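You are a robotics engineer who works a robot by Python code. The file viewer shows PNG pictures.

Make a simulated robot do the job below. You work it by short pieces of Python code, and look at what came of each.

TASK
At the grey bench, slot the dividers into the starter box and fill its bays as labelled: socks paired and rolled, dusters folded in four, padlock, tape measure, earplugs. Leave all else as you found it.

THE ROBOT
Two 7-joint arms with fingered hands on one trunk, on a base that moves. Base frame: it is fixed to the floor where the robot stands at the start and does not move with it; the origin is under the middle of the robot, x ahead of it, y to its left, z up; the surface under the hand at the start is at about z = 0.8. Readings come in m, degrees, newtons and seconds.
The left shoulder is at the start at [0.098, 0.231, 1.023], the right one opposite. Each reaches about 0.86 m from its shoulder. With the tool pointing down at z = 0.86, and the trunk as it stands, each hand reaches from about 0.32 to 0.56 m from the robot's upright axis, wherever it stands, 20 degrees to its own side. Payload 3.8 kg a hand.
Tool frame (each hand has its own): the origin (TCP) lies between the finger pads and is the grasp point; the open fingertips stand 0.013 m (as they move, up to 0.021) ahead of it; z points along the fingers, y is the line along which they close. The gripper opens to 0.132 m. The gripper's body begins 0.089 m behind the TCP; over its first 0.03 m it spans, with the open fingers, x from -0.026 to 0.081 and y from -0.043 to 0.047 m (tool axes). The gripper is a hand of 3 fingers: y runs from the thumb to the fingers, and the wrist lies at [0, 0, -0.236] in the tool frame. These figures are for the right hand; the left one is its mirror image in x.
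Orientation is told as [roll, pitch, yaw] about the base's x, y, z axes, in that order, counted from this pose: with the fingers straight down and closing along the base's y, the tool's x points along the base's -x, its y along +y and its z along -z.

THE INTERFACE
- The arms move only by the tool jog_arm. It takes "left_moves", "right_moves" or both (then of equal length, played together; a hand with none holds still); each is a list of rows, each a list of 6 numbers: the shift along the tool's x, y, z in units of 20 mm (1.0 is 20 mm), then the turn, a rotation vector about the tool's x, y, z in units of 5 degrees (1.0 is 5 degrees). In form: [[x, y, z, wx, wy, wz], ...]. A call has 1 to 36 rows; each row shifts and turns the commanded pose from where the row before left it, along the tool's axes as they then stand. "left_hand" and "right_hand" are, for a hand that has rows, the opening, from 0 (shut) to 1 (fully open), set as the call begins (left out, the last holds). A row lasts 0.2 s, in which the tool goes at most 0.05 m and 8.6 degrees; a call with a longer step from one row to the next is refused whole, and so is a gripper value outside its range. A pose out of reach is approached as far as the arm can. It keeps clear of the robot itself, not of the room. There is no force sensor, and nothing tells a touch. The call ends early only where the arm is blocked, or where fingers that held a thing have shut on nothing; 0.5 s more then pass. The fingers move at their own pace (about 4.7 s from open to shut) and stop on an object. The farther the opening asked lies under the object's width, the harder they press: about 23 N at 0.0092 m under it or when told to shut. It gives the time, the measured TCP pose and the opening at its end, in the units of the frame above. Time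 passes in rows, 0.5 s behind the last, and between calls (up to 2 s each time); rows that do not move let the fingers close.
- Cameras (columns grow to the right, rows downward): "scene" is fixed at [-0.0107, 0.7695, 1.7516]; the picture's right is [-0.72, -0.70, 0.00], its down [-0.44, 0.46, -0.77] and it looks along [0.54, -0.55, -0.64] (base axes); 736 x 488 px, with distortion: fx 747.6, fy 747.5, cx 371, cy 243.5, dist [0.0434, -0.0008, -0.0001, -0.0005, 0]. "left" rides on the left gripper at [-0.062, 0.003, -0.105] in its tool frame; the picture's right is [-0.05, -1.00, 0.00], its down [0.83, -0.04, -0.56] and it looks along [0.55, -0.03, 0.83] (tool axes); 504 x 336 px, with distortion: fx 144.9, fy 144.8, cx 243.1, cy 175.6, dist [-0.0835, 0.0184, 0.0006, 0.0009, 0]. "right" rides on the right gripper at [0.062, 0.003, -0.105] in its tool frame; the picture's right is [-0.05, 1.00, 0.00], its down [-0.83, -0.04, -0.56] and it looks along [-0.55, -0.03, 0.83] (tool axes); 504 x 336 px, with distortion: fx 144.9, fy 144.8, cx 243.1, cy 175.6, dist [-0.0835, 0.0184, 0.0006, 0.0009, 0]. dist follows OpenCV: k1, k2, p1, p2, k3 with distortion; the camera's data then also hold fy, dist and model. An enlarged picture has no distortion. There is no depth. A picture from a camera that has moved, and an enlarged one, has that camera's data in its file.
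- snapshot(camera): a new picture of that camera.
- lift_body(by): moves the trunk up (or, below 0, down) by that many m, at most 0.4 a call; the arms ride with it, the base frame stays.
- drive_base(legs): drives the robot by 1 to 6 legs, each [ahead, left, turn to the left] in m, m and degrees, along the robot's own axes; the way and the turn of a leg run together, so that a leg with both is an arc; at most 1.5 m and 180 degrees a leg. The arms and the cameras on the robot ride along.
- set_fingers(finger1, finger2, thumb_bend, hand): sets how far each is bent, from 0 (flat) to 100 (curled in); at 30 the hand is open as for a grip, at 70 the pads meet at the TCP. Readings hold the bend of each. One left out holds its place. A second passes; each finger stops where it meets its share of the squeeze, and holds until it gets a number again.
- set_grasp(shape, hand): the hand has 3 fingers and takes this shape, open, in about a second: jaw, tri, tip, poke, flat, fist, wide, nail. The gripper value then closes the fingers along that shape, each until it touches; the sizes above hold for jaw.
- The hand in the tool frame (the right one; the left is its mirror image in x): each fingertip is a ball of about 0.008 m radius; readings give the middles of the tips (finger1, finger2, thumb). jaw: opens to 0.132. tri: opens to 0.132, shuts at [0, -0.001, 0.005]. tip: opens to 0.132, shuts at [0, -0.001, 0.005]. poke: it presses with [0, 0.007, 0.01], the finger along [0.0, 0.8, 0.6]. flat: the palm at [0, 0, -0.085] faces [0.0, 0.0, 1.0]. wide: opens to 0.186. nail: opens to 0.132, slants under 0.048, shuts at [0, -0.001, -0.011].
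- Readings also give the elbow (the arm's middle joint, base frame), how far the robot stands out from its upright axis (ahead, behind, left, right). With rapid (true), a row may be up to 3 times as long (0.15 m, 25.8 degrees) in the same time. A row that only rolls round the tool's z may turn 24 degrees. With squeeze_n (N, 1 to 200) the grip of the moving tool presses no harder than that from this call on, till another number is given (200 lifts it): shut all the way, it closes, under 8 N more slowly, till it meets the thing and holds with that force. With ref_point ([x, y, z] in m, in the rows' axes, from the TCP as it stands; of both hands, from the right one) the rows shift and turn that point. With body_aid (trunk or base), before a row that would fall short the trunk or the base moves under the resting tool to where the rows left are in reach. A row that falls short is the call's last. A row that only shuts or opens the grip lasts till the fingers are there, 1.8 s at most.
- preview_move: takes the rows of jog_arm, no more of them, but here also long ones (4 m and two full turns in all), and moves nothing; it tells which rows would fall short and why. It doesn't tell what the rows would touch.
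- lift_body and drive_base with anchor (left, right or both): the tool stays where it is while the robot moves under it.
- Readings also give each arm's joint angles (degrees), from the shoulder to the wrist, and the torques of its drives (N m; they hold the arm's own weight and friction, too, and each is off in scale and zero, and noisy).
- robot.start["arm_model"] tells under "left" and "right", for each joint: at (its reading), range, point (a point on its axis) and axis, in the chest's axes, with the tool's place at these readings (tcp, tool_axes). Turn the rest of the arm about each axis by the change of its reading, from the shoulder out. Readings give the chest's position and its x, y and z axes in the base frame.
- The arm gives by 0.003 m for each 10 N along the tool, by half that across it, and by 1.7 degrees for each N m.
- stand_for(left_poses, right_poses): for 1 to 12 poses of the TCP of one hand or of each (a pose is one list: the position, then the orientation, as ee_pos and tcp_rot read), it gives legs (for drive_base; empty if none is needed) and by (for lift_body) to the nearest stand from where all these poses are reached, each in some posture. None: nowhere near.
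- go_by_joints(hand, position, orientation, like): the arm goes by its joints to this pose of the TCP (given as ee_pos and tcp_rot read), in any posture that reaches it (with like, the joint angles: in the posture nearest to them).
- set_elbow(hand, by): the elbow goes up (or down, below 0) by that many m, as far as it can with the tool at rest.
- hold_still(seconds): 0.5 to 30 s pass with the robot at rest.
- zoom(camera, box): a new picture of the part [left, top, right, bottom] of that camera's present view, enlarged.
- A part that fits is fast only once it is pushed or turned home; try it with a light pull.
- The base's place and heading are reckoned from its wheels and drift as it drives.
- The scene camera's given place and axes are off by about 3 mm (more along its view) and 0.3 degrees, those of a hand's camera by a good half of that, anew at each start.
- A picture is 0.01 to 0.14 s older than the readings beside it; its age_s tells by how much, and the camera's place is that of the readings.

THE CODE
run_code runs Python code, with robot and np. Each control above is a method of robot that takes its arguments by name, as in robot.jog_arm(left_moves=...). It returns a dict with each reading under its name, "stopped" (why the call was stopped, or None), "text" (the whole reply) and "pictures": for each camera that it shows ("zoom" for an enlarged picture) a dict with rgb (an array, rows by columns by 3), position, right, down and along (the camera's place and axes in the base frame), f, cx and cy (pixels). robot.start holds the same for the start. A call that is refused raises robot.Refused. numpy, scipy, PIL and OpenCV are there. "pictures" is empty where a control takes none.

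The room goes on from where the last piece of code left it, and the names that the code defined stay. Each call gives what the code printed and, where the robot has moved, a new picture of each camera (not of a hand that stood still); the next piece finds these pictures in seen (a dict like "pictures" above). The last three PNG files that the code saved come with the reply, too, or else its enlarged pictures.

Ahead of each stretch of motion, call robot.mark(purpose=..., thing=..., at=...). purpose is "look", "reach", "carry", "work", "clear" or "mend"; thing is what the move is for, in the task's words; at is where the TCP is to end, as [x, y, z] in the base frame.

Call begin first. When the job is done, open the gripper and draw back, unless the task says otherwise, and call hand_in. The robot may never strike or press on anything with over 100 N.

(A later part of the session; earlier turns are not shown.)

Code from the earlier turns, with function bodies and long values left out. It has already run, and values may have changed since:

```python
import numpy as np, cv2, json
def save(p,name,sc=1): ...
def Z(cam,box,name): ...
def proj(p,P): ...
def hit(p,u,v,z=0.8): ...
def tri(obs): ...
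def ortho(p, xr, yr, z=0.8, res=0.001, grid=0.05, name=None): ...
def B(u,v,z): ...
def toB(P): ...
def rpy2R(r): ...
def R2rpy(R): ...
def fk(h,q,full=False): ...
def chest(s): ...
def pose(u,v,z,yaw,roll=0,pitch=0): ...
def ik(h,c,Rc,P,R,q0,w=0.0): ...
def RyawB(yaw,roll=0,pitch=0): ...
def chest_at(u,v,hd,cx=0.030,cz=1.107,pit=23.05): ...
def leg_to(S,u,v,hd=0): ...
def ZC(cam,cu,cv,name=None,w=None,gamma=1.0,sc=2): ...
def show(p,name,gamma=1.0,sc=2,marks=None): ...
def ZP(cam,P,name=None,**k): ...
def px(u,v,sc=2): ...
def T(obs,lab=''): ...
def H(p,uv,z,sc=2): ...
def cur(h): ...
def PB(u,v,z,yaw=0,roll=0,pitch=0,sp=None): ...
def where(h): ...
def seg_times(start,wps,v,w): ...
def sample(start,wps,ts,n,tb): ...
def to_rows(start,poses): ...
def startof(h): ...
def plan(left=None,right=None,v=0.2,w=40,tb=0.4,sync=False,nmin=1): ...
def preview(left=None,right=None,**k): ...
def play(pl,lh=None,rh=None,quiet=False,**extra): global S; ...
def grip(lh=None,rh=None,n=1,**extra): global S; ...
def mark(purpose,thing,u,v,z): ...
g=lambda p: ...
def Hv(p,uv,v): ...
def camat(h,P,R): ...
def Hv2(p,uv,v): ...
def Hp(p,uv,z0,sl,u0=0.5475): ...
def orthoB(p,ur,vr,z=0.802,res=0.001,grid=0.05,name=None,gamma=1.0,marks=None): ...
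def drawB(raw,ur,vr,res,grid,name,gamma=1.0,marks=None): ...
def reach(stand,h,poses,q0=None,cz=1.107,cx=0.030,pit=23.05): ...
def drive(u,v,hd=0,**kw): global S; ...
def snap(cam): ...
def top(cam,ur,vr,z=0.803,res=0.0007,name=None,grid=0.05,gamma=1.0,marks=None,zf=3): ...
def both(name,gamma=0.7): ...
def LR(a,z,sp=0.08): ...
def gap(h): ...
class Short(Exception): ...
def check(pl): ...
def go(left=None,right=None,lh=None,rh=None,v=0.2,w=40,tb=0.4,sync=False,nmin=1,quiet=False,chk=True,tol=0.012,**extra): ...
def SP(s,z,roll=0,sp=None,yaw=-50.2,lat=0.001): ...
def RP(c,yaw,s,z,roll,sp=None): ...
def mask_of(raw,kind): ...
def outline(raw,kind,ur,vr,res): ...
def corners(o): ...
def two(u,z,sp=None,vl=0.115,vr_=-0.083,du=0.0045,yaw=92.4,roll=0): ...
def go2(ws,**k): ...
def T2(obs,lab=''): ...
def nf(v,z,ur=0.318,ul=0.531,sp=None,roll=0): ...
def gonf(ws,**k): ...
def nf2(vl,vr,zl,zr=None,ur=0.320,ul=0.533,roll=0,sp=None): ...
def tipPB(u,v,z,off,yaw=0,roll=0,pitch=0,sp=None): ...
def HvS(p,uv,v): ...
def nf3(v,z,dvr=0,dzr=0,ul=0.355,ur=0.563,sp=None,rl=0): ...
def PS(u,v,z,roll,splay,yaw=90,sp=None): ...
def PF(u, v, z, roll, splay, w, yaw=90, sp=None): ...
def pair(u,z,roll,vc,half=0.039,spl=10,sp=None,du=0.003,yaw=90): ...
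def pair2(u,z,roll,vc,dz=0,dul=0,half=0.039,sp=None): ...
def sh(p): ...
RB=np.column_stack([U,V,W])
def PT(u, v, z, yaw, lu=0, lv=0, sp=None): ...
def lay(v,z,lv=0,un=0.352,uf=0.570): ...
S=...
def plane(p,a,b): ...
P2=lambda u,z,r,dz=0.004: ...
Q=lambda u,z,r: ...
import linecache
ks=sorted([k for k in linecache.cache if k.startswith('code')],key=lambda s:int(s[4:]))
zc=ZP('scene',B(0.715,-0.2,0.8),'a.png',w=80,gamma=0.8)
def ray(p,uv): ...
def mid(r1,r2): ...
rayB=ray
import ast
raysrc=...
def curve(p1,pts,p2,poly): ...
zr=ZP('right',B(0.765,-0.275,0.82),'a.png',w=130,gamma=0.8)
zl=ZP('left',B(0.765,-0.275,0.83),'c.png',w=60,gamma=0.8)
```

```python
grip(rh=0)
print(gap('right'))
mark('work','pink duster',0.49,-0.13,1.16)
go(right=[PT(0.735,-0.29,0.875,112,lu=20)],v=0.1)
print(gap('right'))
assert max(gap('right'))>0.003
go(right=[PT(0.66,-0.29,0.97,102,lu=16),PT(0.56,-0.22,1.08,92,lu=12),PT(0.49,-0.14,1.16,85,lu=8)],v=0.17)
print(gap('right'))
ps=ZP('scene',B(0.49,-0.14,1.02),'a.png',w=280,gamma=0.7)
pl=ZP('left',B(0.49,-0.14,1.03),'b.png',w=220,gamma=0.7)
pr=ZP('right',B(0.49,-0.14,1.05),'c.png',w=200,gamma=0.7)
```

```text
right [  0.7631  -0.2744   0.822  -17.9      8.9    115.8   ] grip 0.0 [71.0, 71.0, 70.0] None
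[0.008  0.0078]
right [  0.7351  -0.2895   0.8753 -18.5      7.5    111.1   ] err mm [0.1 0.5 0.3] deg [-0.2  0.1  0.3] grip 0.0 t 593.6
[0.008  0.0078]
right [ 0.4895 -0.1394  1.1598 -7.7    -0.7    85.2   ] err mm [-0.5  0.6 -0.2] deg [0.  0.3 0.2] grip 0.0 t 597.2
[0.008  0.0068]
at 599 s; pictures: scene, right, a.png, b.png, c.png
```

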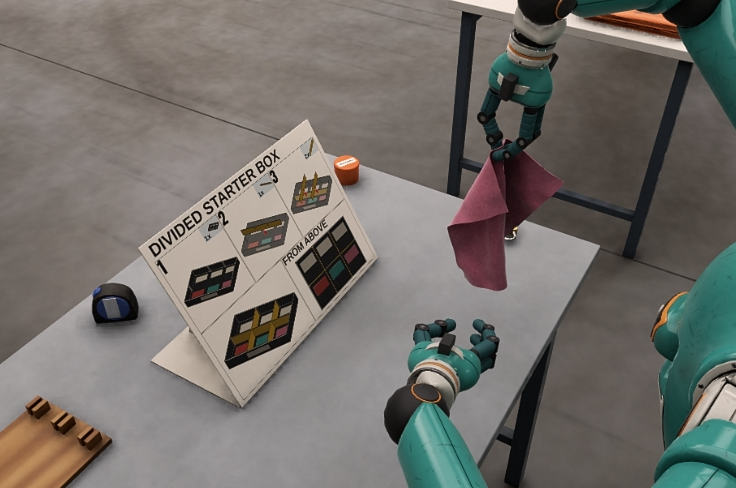

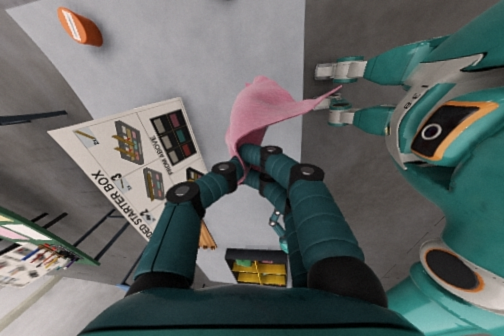

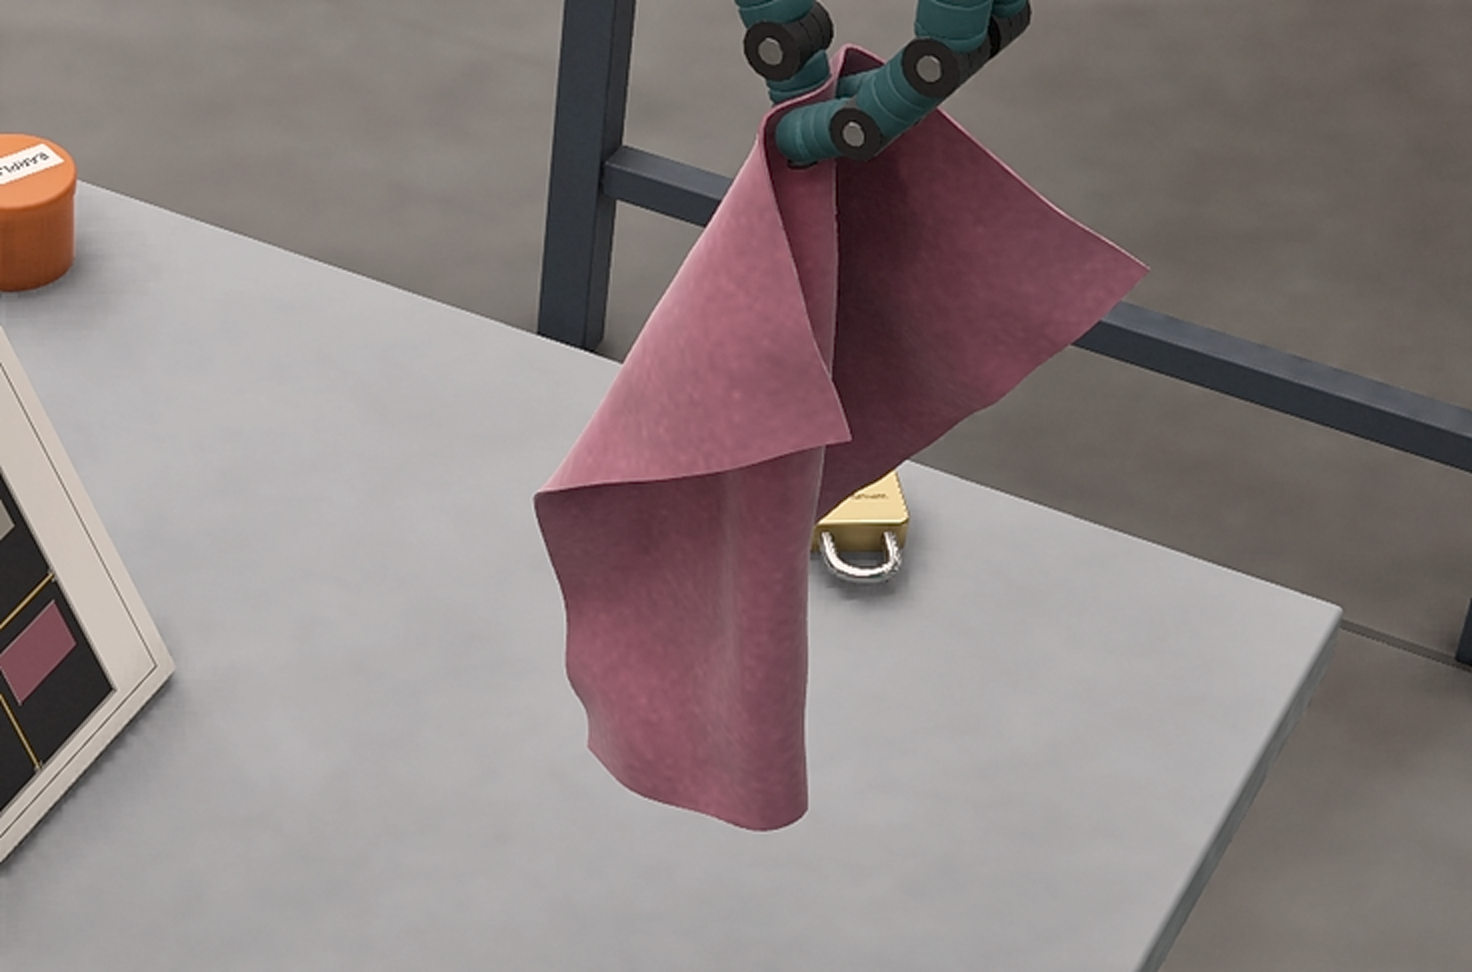

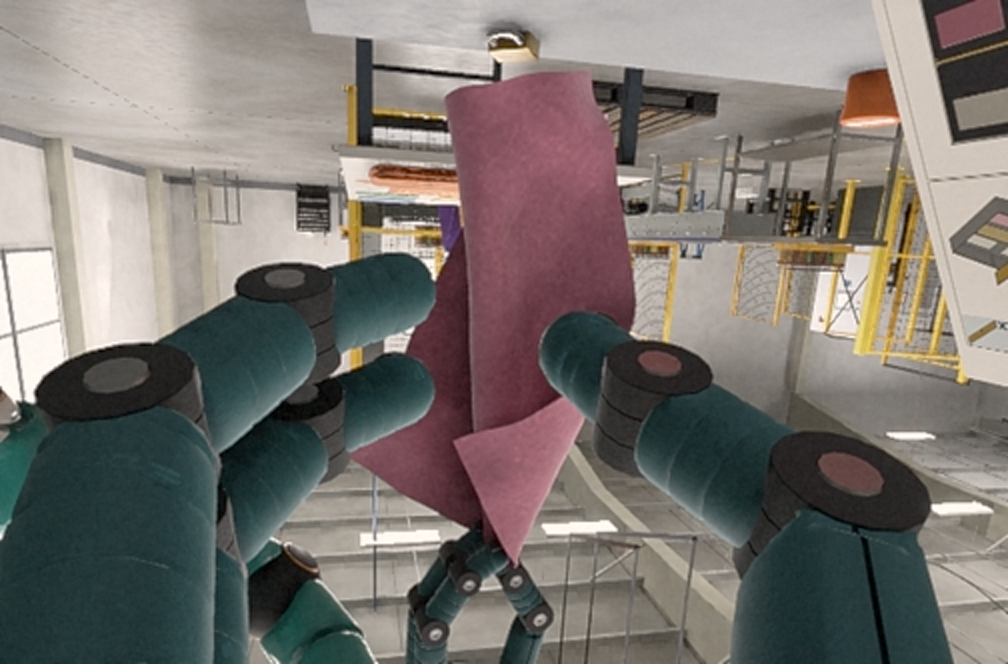

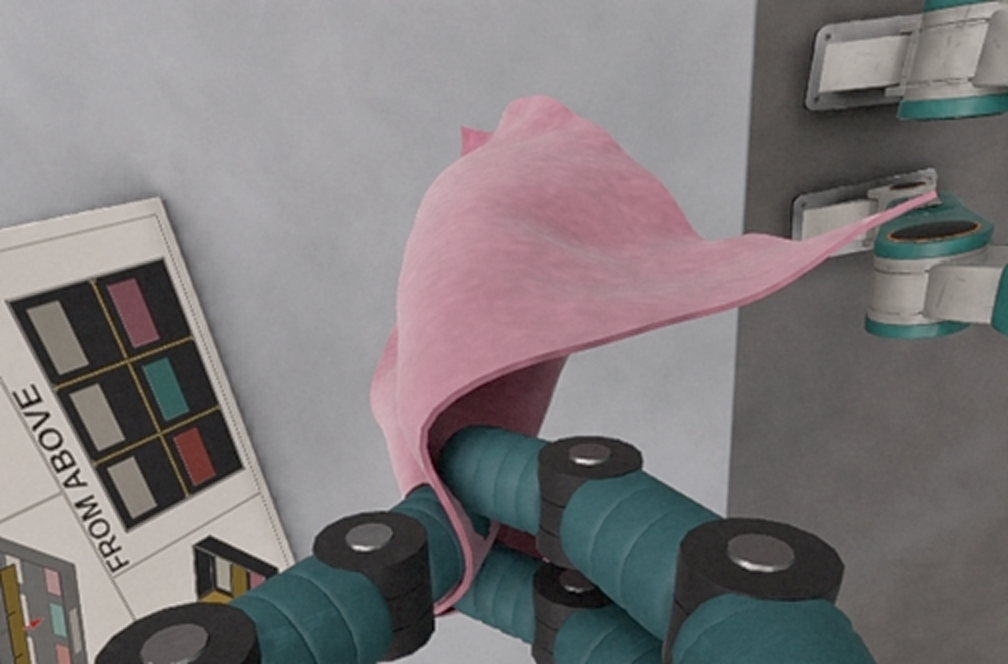

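```python
pss=sh(ps)
T2([(pss,850,438),(pl,453,440)],'B')
T2([(pss,1148,268),(pl,352,452),(pr,935,193)],'A')
print('edge to B'); curve(pss,[(835,390),(805,320),(780,230),(765,150)],pl,[(453,440),(470,475),(490,520),(515,565)])
print('side of B'); curve(pss,[(790,448),(720,468),(620,487),(537,497)],pl,[(453,440),(500,428),(540,412),(575,395),(610,360),(635,320)])
print('edge to A'); curve(pss,[(1070,220),(1000,165),(940,110)],pr,[(935,193),(850,240),(760,298),(660,325),(560,352),(470,385),(430,430)])
print(S['left_joint angles'],S['right_joint angles'])
```

```text
B [ 0.4549 -0.0992  1.0737] [array([-1.6, -0.5]), array([-1. , -0.2])]
A [ 0.4024 -0.1778  1.1063] [array([-4.3, -3. ]), array([-4.7,  0.3]), array([-9.6,  0.8])]
edge to B
(835, 390) [ 0.4616 -0.1029  1.0854] 0.2 [462. 459.]
(805, 320) [ 0.4721 -0.0998  1.1077] 0.2 [482. 501.]
(780, 230) [ 0.4842 -0.1045  1.1311] 0.3 [499. 537.]
(765, 150) [ 0.4944 -0.1125  1.1496] 0.3 [512. 559.]
side of B
(790, 448) [ 0.4691 -0.0928  1.0683] 0.3 [482. 432.]
(720, 468) [ 0.4862 -0.0847  1.0595] 0.2 [522. 419.]
(620, 487) [ 0.5147 -0.0812  1.0433] 0.2 [582. 388.]
(537, 497) [ 0.5488 -0.1005  1.0127] 1.3 [635. 320.]
edge to A
(1070, 220) [ 0.4222 -0.1703  1.1182] 0.2 [816. 262.]
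(1000, 165) [ 0.4442 -0.1666  1.1315] 0.3 [702. 314.]
(940, 110) [ 0.464  -0.1666  1.1433] 0.1 [593. 343.]
[27.5, 99.3, -11.7, 127.1, 162.4, -34.4, -170.8] [150.4, 53.2, -88.2, 90.1, 121.7, -95.2, -106.1]
at 599 s; pictures: none, as the robot has not moved
```

```python
mark('reach','pink duster',0.465,-0.085,1.105)
go(right=[PT(0.475,-0.175,1.16,-25,lu=4)],left=[PB(0.46,-0.01,1.15,90,pitch=30)],sync=True,v=0.15,w=40,lh=0.2)
ps=ZP('scene',B(0.47,-0.11,1.09),'a.png',w=200,gamma=0.7)
pl=ZP('left',B(0.47,-0.09,1.09),'b.png',w=170,gamma=0.7)
pr=ZP('right',B(0.47,-0.10,1.09),'c.png',w=200,gamma=0.7)
```

```text
left [ 0.4599 -0.0098  1.1503  0.2    30.1    90.1   ] err mm [-0.1  0.2  0.3] deg [-0.1  0.2 -0. ] grip 0.0273 t 602.5
right [  0.4753  -0.1746   1.1601   1.8     -3.5    -25.    ] err mm [0.3 0.4 0.1] deg [0.1 0.1 0.1] grip 0.0 t 602.5
at 604 s; pictures: scene, right, left, a.png, b.png, c.png
```

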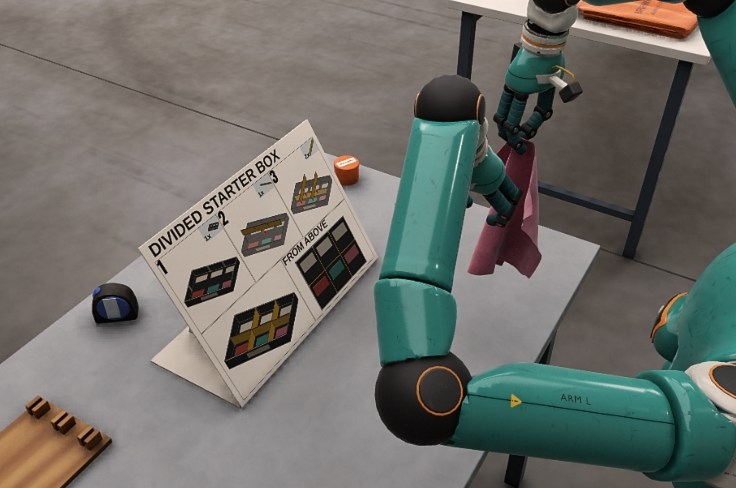

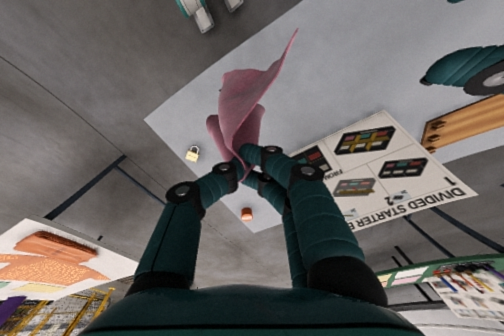

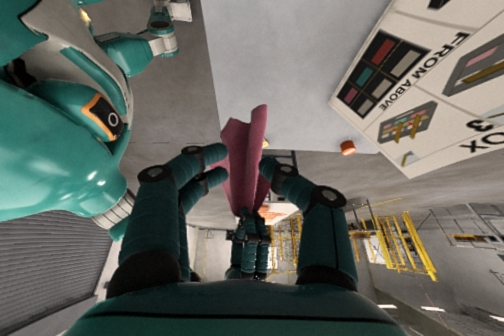

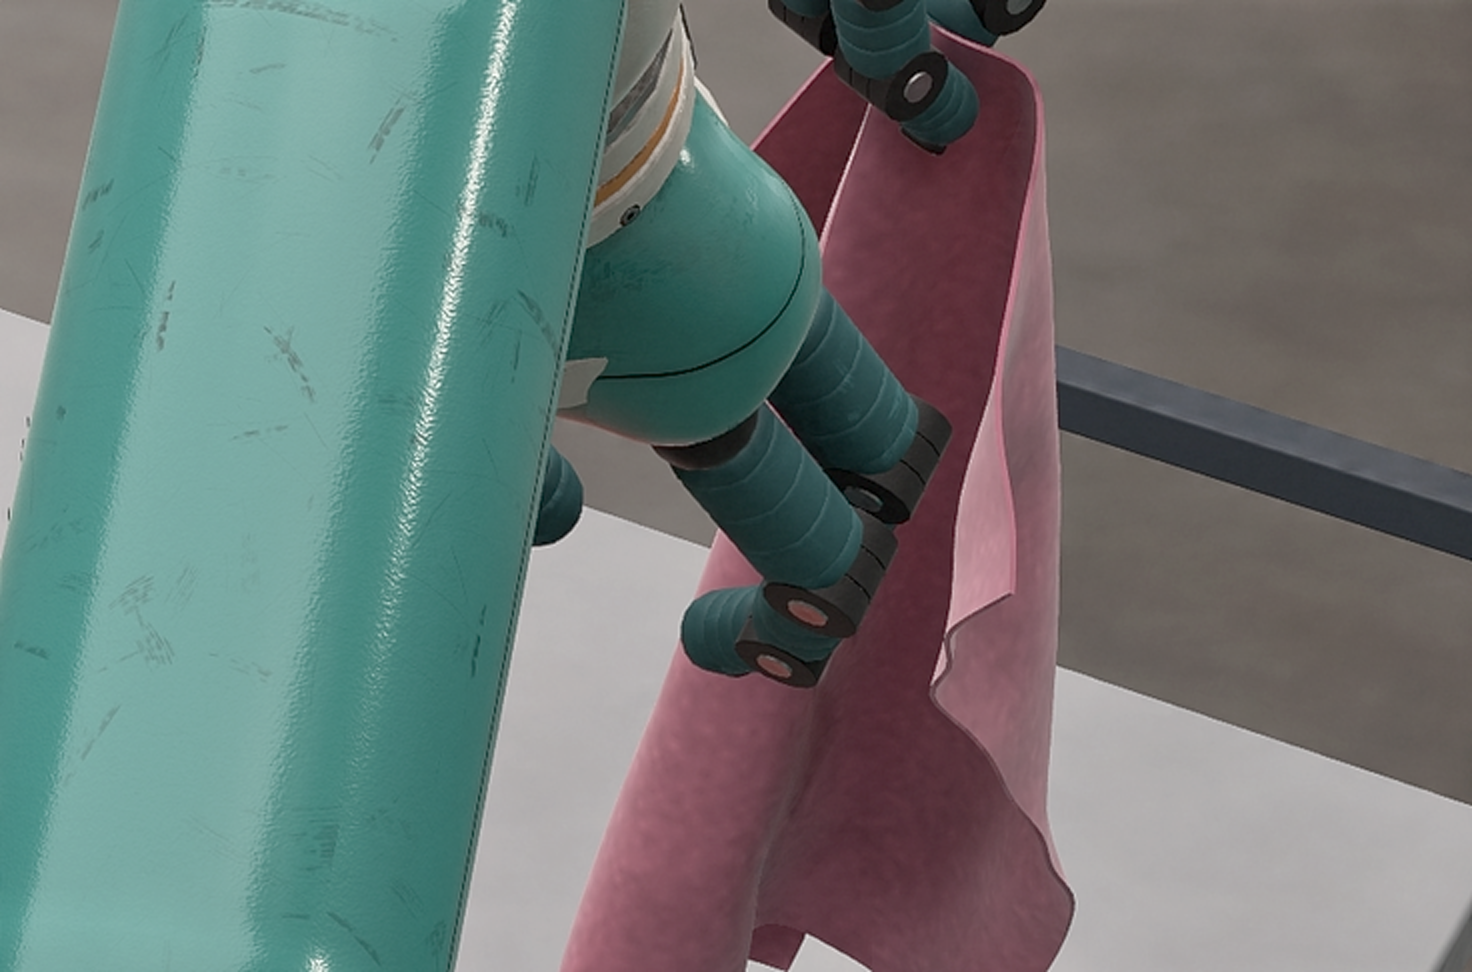

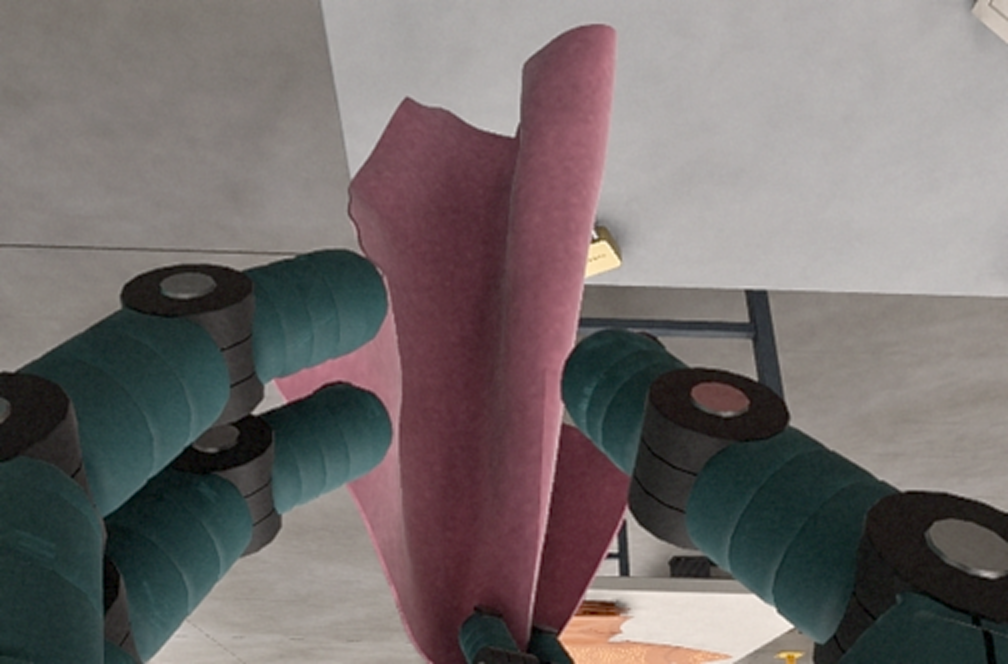

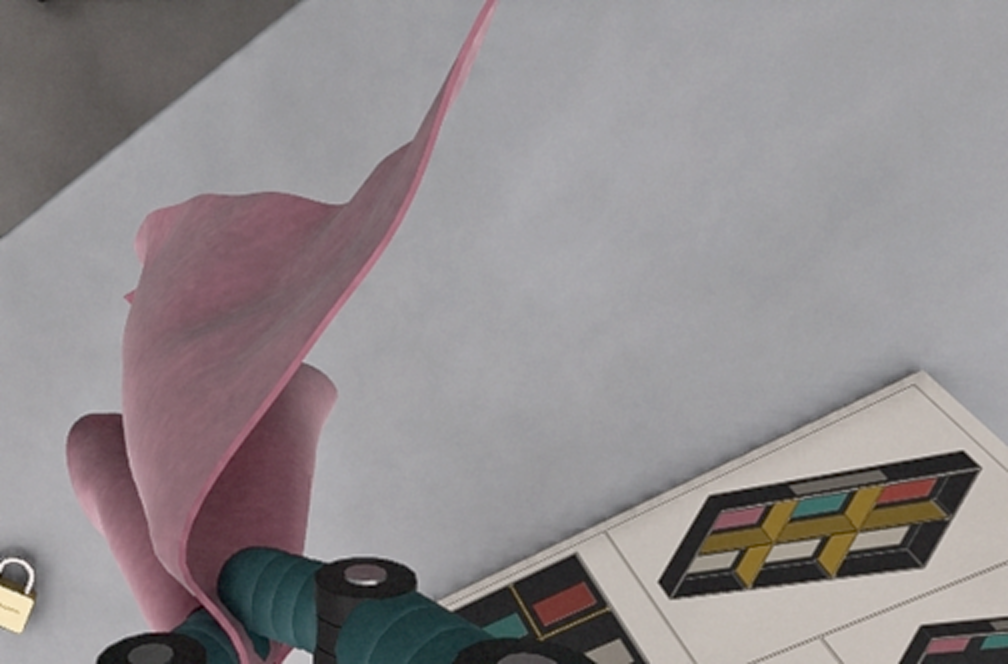

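```python
pss=sh(ps); Rf=snap('right')
T2([(pss,1013,595),(pl,274,380),(Rf,595,57)],'A')
pr2=ZP('right',B(0.42,-0.10,1.08),'a.png',w=130,gamma=0.7)
edgeR=[(490,0),(430,150),(380,250),(300,365),(230,455),(190,530)]
print('edge'); curve(pss,[(1012,520),(1000,400),(1015,270),(1035,150)],pr,edgeR)
print('side'); curve(pss,[(980,610),(950,635),(935,690)],pl,[(274,380),(330,362),(385,335),(385,290),(360,250),(350,190)])
```

```text
A [ 0.41  -0.086  1.102] [array([  6.7, -10.1]), array([-0.4, -8.4]), array([1.5, 1.3])]
edge
(1012, 520) [ 0.4179 -0.0974  1.105 ] 0.1 [460.  75.]
(1000, 400) [ 0.4299 -0.1161  1.118 ] 0.1 [399. 212.]
(1015, 270) [ 0.4375 -0.1366  1.1345] 0.0 [323. 331.]
(1035, 150) [ 0.444  -0.1581  1.1487] 0.0 [233. 451.]
side
(980, 610) [ 0.4324 -0.1345  1.0527] 0.1 [385. 316.]
(950, 635) [ 0.4334 -0.1199  1.0553] 0.2 [385. 298.]
(935, 690) [ 0.4289 -0.1009  1.0556] 0.1 [366. 260.]
at 606 s; pictures: a.png
```

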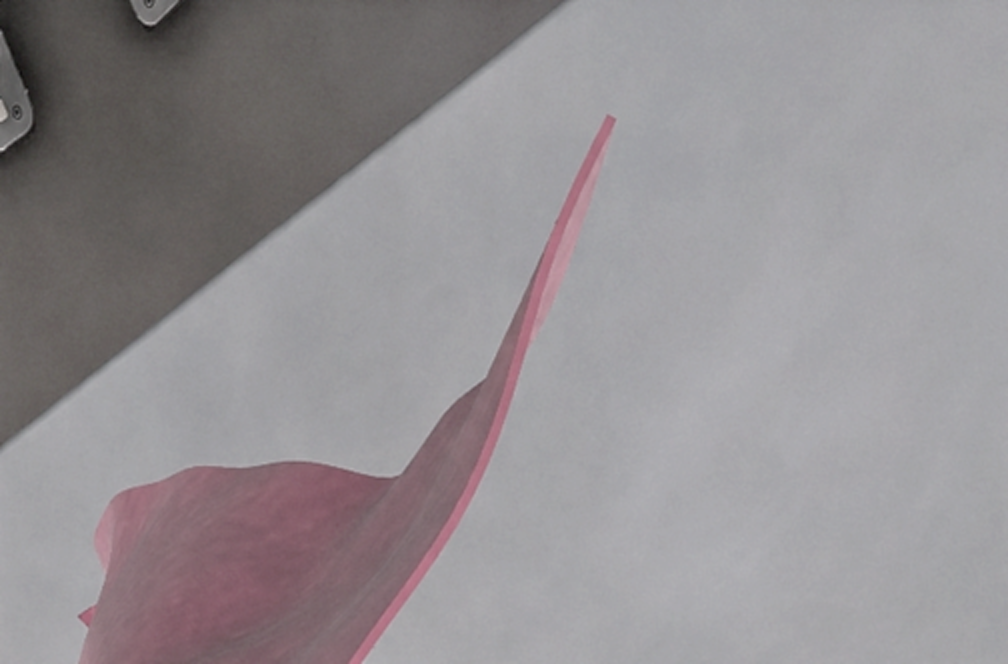

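```python
def back(pose,d): return (pose[0]-pose[1][:,2]*d,pose[1],None)
G=PB(0.423,-0.103,1.097,124,pitch=38)
print(toB(back(G,0.04)[0]),RB.T@G[1])
mark('reach','pink duster',0.423,-0.103,1.097)
go(left=[back(G,0.042)],v=0.1,w=30)
ps=ZP('scene',B(0.42,-0.10,1.10),'a.png',w=130,gamma=0.7)
pl=ZP('left',B(0.42,-0.10,1.10),'b.png',w=130,gamma=0.7)
pr=ZP('right',B(0.42,-0.09,1.10),'c.png',w=170,gamma=0.7)
```

```text
[ 0.4092 -0.0826  1.1285] [[ 0.4407 -0.829   0.3443]
 [-0.6533 -0.5592 -0.5104]
 [ 0.6157  0.     -0.788 ]]
left [  0.4087  -0.0814   1.13     0.2     37.9    124.2   ] err mm [ 0.2  0.1 -0.1] deg [-0.   0.2  0.1] grip 0.0273 t 608.4
at 610 s; pictures: scene, left, a.png, b.png, c.png
```

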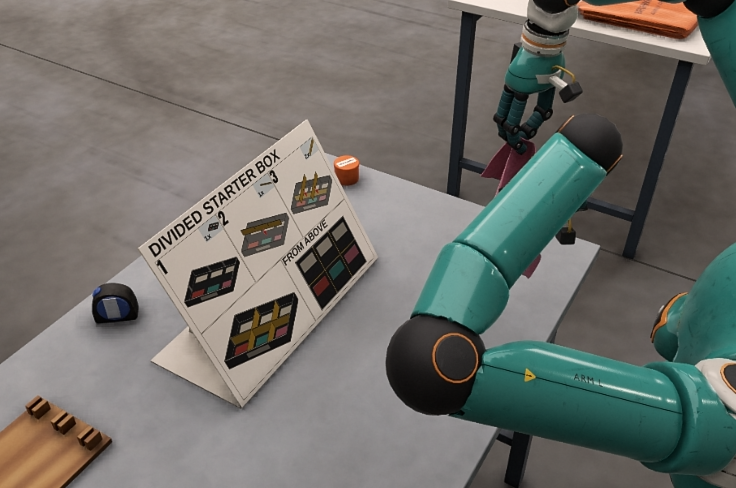

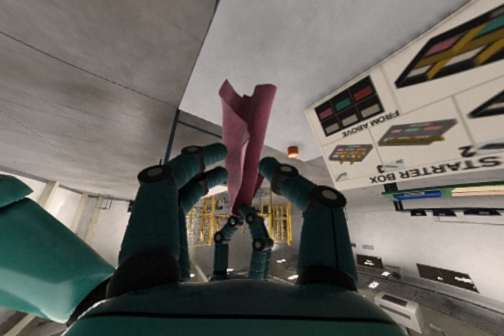

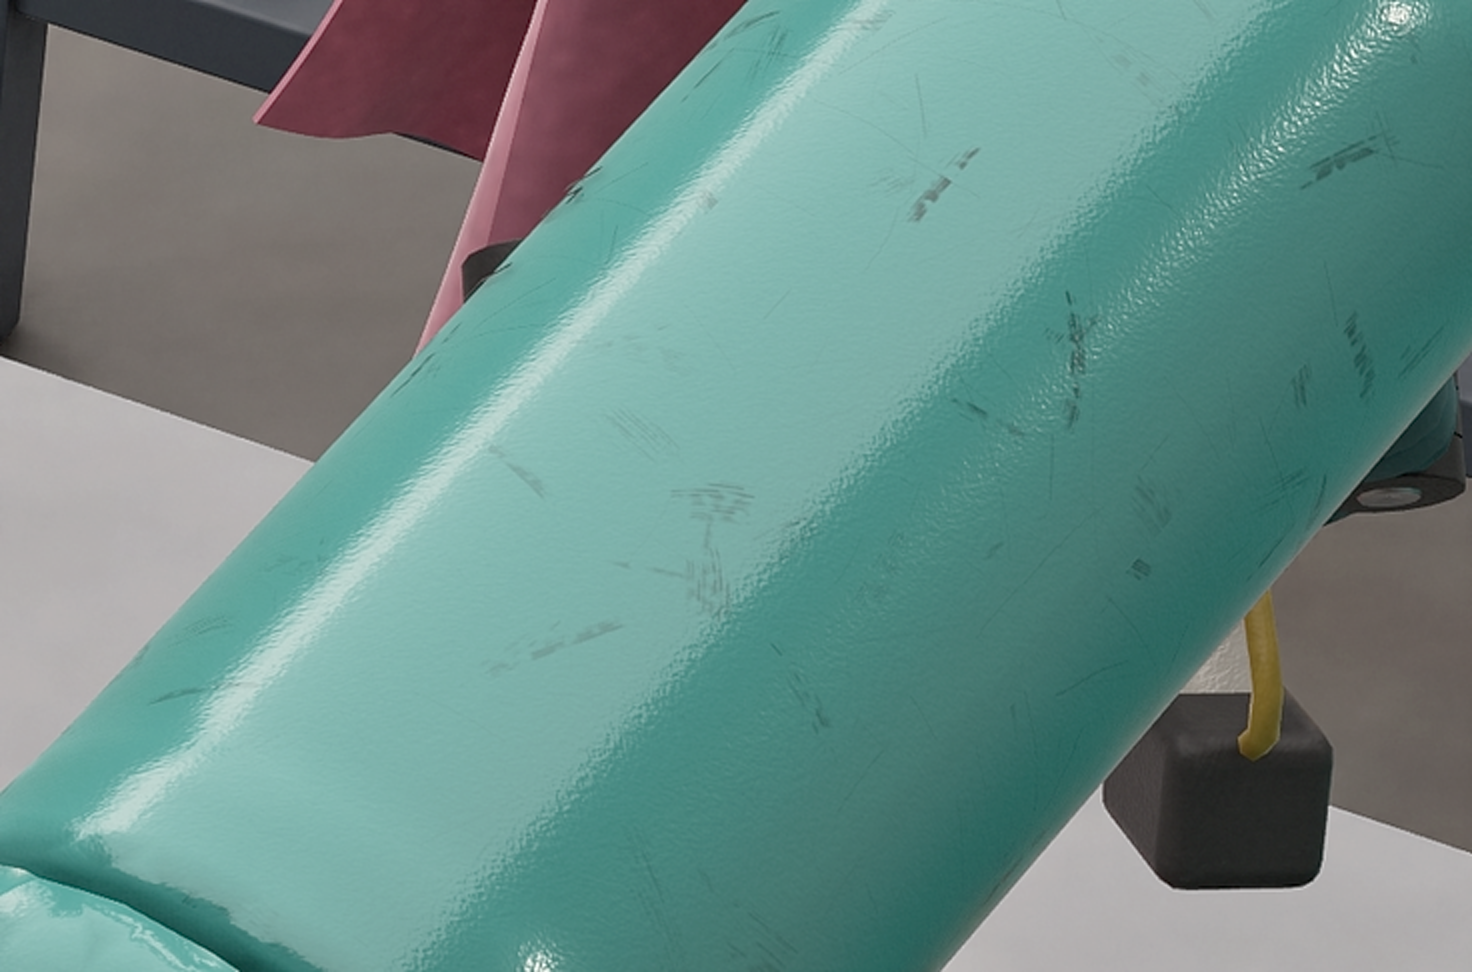

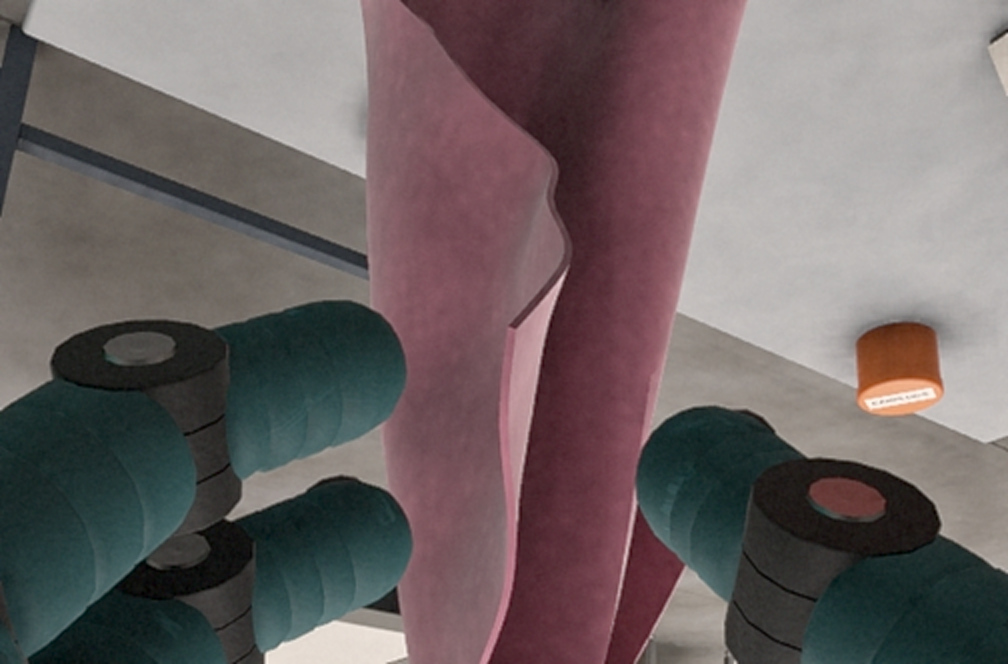

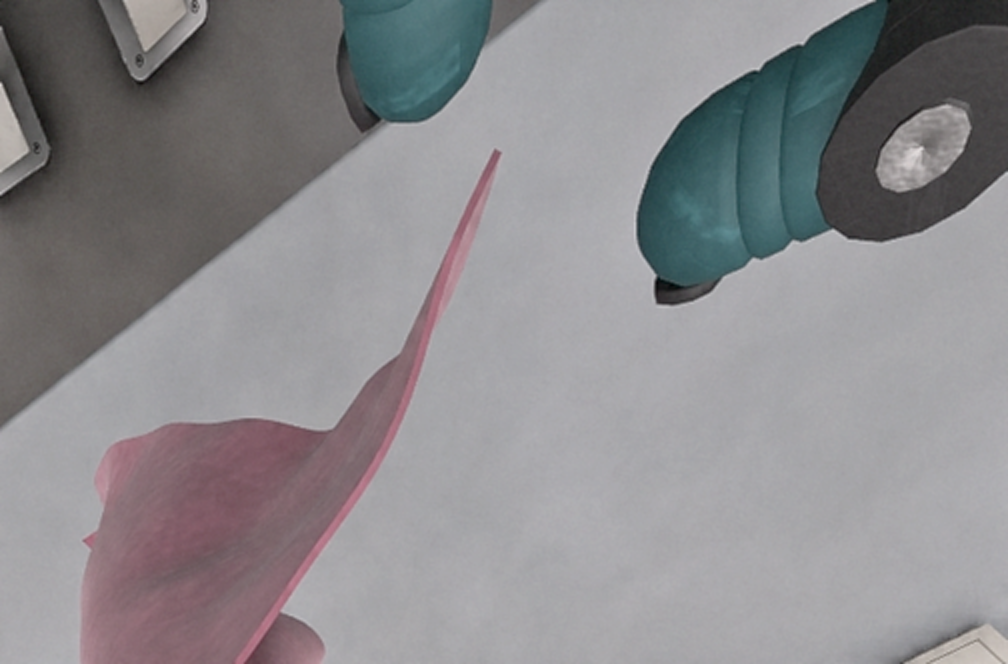

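```python
A_,d_=mid(rayB(pl,(512,327)),rayB(pr,(498,151))); print(A_,d_)
Rg=RB.T@G[1]; print('A in tool axes from planned TCP',Rg.T@(A_-toB(G[0])))
curve(pl,[(505,400),(510,500),(505,600)],pr,[(498,151),(440,285),(400,410),(350,500),(240,660)])
tcp=A_+Rg@np.array([0.019,-0.002,0.011]); print(tcp)
G=PB(*tcp,124,pitch=38)
go(left=[G],v=0.05,tb=0.2)
pl=ZP('left',B(*tcp),'b.png',w=130,gamma=0.7)
pr=ZP('right',B(*tcp),'c.png',w=130,gamma=0.7)
```

```text
[ 0.4083 -0.0879  1.1064] 0.0052283947342609445
A in tool axes from planned TCP [-0.0106  0.0037 -0.0202]
(505, 400) [ 0.425  -0.1084  1.104 ] 0.0 [408. 384.]
(510, 500) [ 0.4354 -0.1233  1.1126] 2.7 [350. 500.]
(505, 600) [ 0.4344 -0.1248  1.1289] 5.8 [350. 500.]
[ 0.4222 -0.1048  1.1094]
left [  0.4226  -0.1043   1.1098   0.2     37.9    124.2   ] err mm [0.5 0.5 0.4] deg [-0.   0.2  0.1] grip 0.0273 t 613.4
at 614 s; pictures: scene, left, b.png, c.png
```

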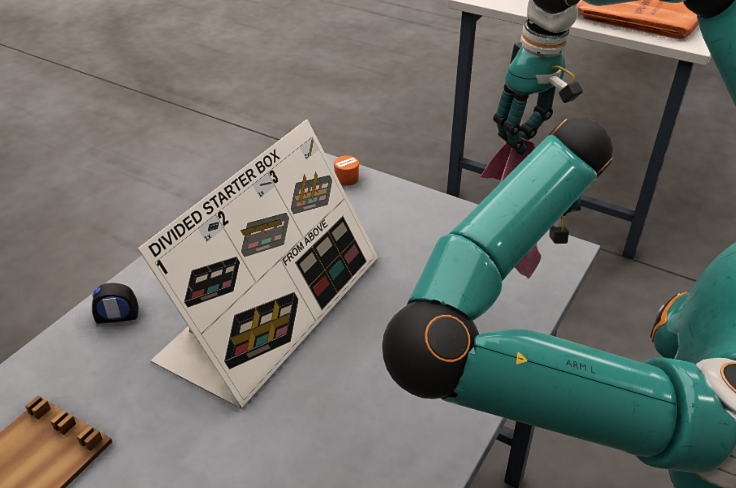

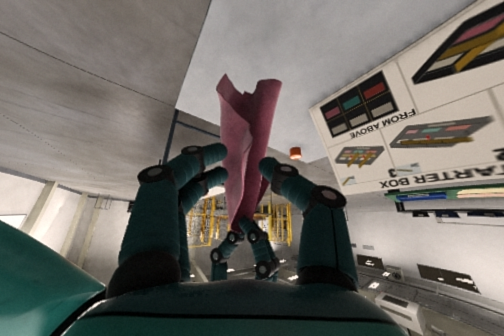

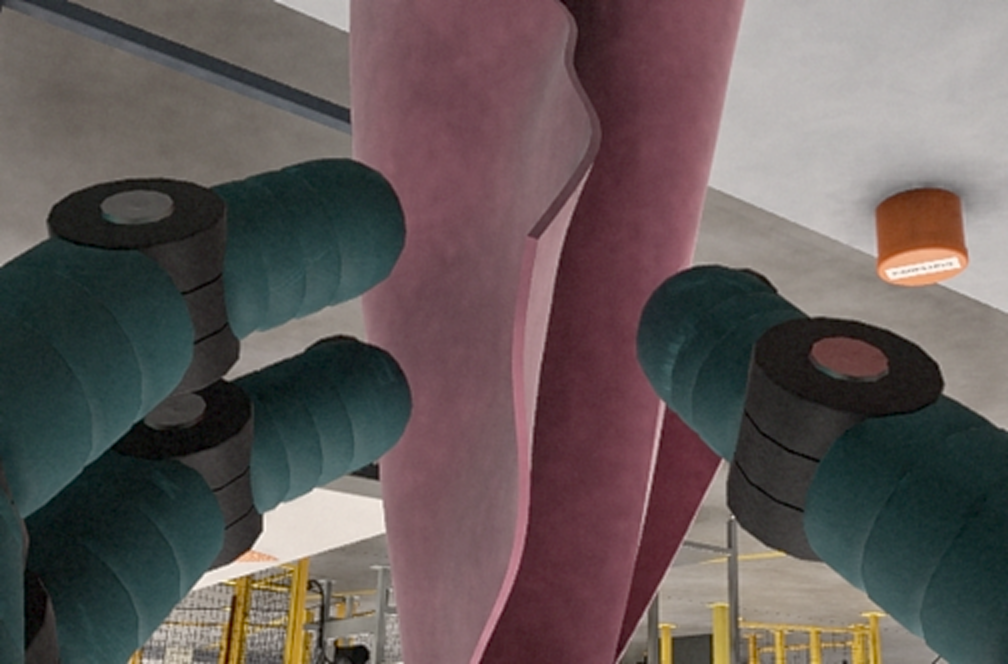

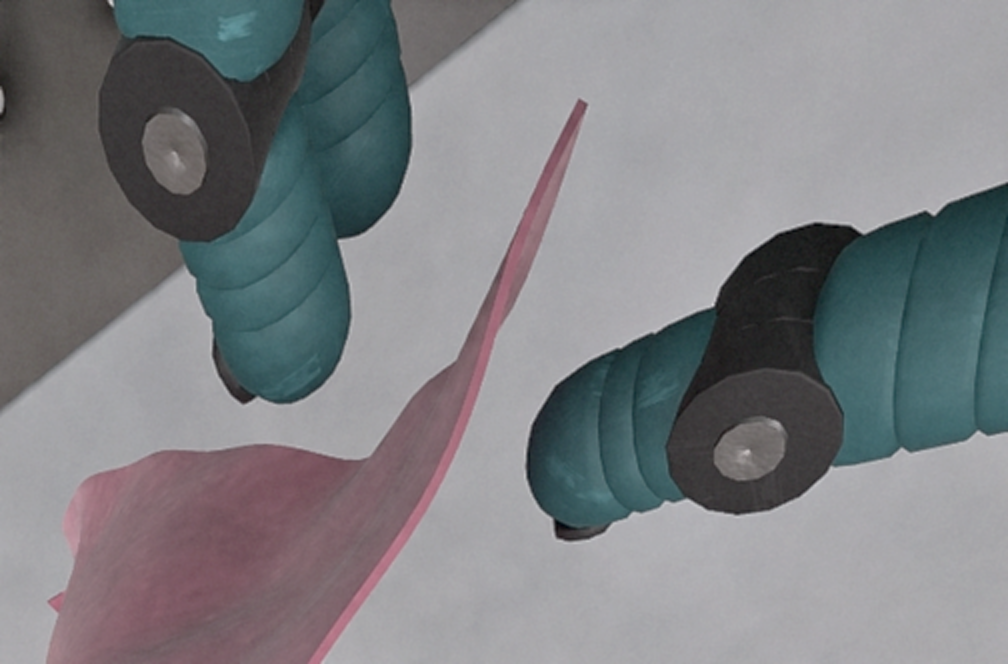

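```python
P,R=cur('left'); Rg=RB.T@R
for f in S['left_fingertips']: print(np.round((np.array(proj(pr,P+R@np.array(f)))+.5)*2-.5), np.round((np.array(proj(pl,P+R@np.array(f)))+.5)*2-.5))
for off in((0,0),(-20,0),(0,-20)):
    A2,d=mid(rayB(pl,(533,237)),rayB(pr,(583+off[0],102+off[1]))); print(np.round(Rg.T@(A2-toB(P)),4),round(d,4))
```

```text
[363. 192.] [321. 221.]
[310. 362.] [342. 403.]
[622. 478.] [713. 335.]
[-0.019   0.0023 -0.0108] 0.0056
[-0.0186  0.0032 -0.0098] 0.0075
[-0.0195  0.0028 -0.0118] 0.0067
at 614 s; pictures: none, as the robot has not moved
```

```python
tcp2=toB(P)+Rg@np.array([-0.003,0.0005,0.009]); G=PB(*tcp2,124,pitch=38)
go(left=[G],v=0.03,tb=0.2,lh=0,nmin=7)
print(gap('left'),gap('right'))
pl=ZP('left',B(*tcp2),'b.png',w=130,gamma=0.7)
pr=ZP('right',B(*tcp2),'c.png',w=130,gamma=0.7)
```

```text
left [  0.4235  -0.1067   1.1012   0.1     38.     124.2   ] err mm [-0.5  0.5  0.3] deg [-0.   0.1  0.1] grip 0.0 t 618.2
[0.0087 0.0076] [0.007  0.0032]
at 619 s; pictures: scene, left, b.png, c.png
```

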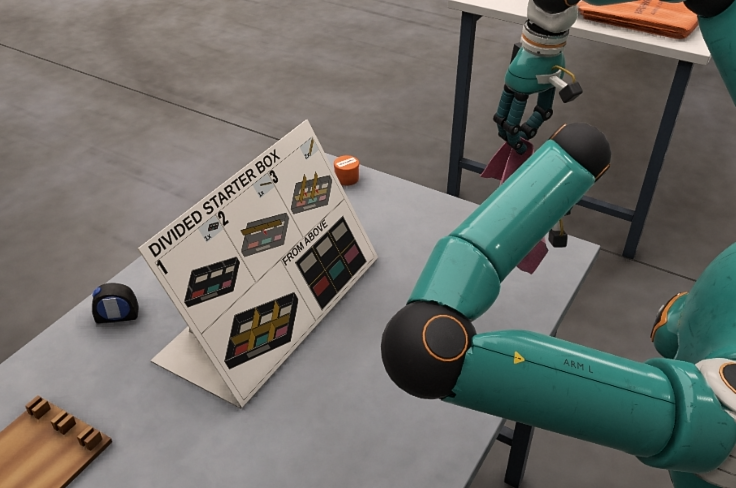

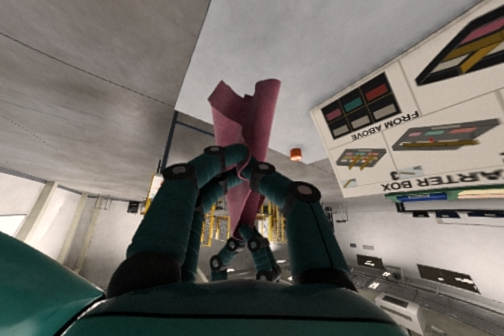

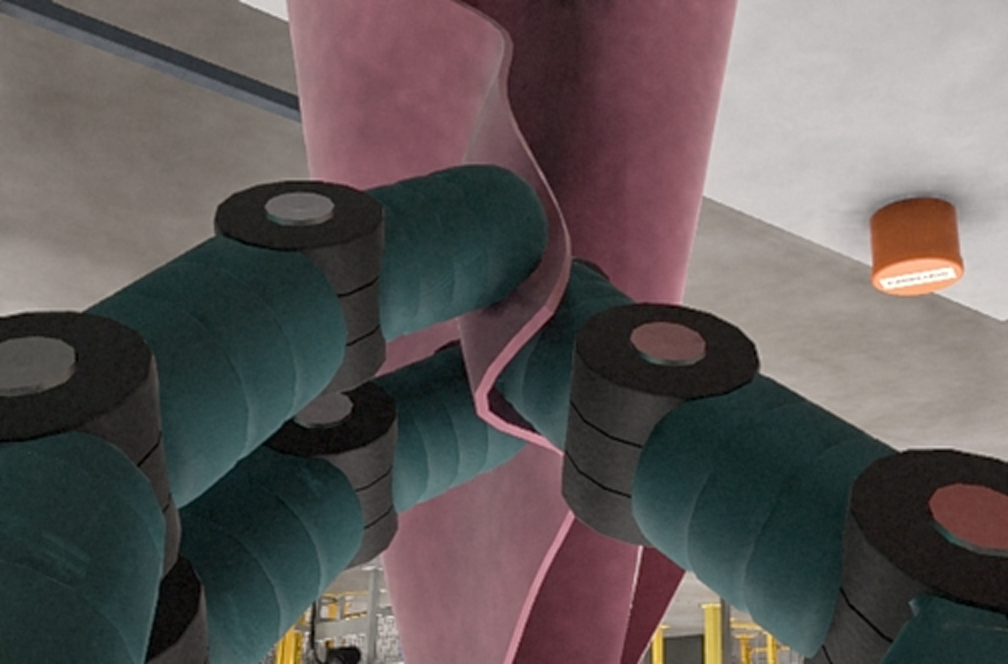

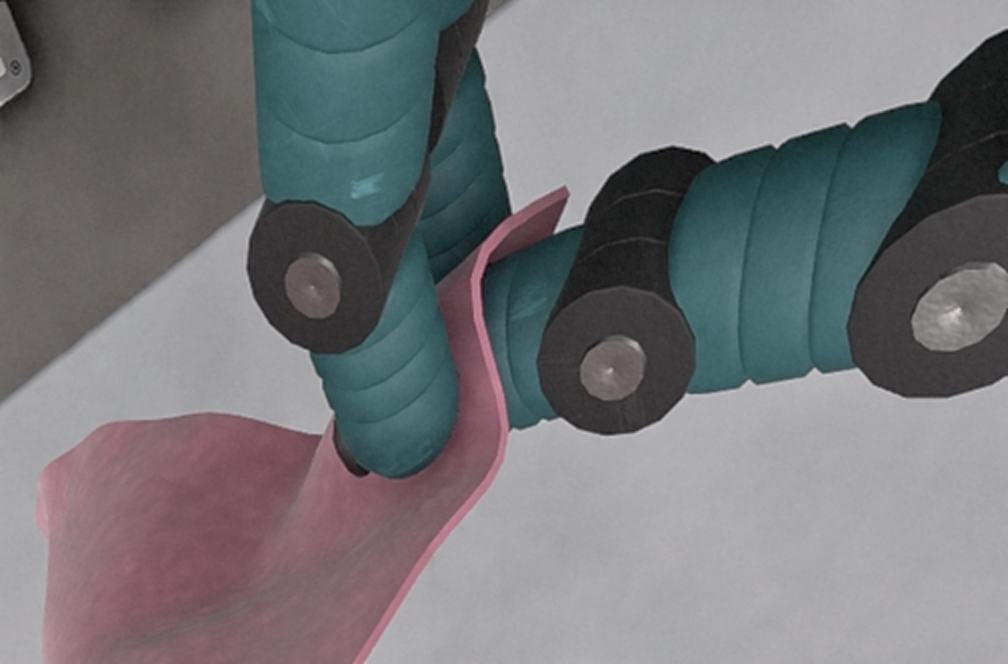

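```python
mark('work','pink duster',0.47,-0.05,1.19)
Lw=[PB(0.432,-0.085,1.125,118,pitch=30),PB(0.455,-0.06,1.17,108,pitch=10),PB(0.475,-0.05,1.19,100,pitch=-12,roll=-8)]
Rw=[PB(0.485,-0.215,1.17,-35,pitch=0,roll=8),PB(0.485,-0.28,1.10,-65,pitch=35),PB(0.475,-0.28,1.0,-88,pitch=68)]
preview(left=Lw,right=Rw,sync=True)
grip(rh=0.2)
go(left=Lw,right=Rw,sync=True,v=0.15)
print(gap('left'))
ps=ZP('scene',B(0.47,-0.08,1.02),'a.png',w=300,gamma=0.7)
pl=ZP('left',B(0.47,-0.07,0.97),'b.png',w=200,gamma=0.7)
pr=ZP('right',B(0.47,-0.08,1.02),'c.png',w=260,gamma=0.7)
```

```text
15 every row is in reach
left fingertips at the last pose, as now bent (base frame): [[0.465, 0.066, 1.187], [0.475, 0.045, 1.181], [0.478, 0.059, 1.186]]
right fingertips at the last pose, as now bent (base frame): [[0.527, -0.157, 1.009], [0.527, -0.167, 0.987], [0.522, -0.165, 0.998]]
right [  0.4754  -0.1746   1.1602   1.8     -3.4    -25.    ] grip 0.0281 [62.0, 62.0, 61.0] None
left [  0.475   -0.049    1.1902  -8.1    -12.     100.1   ] err mm [0.  1.  0.2] deg [ 0.  -0.1  0.1] grip 0.0 t 624.0
right [  0.4752  -0.2786   1.0006  -0.3     68.1    -88.    ] err mm [0.2 1.4 0.6] deg [0.1 0.1 0.3] grip 0.0275 t 624.0
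[0.0065 0.008 ]
at 625 s; pictures: scene, right, left, a.png, b.png, c.png
```

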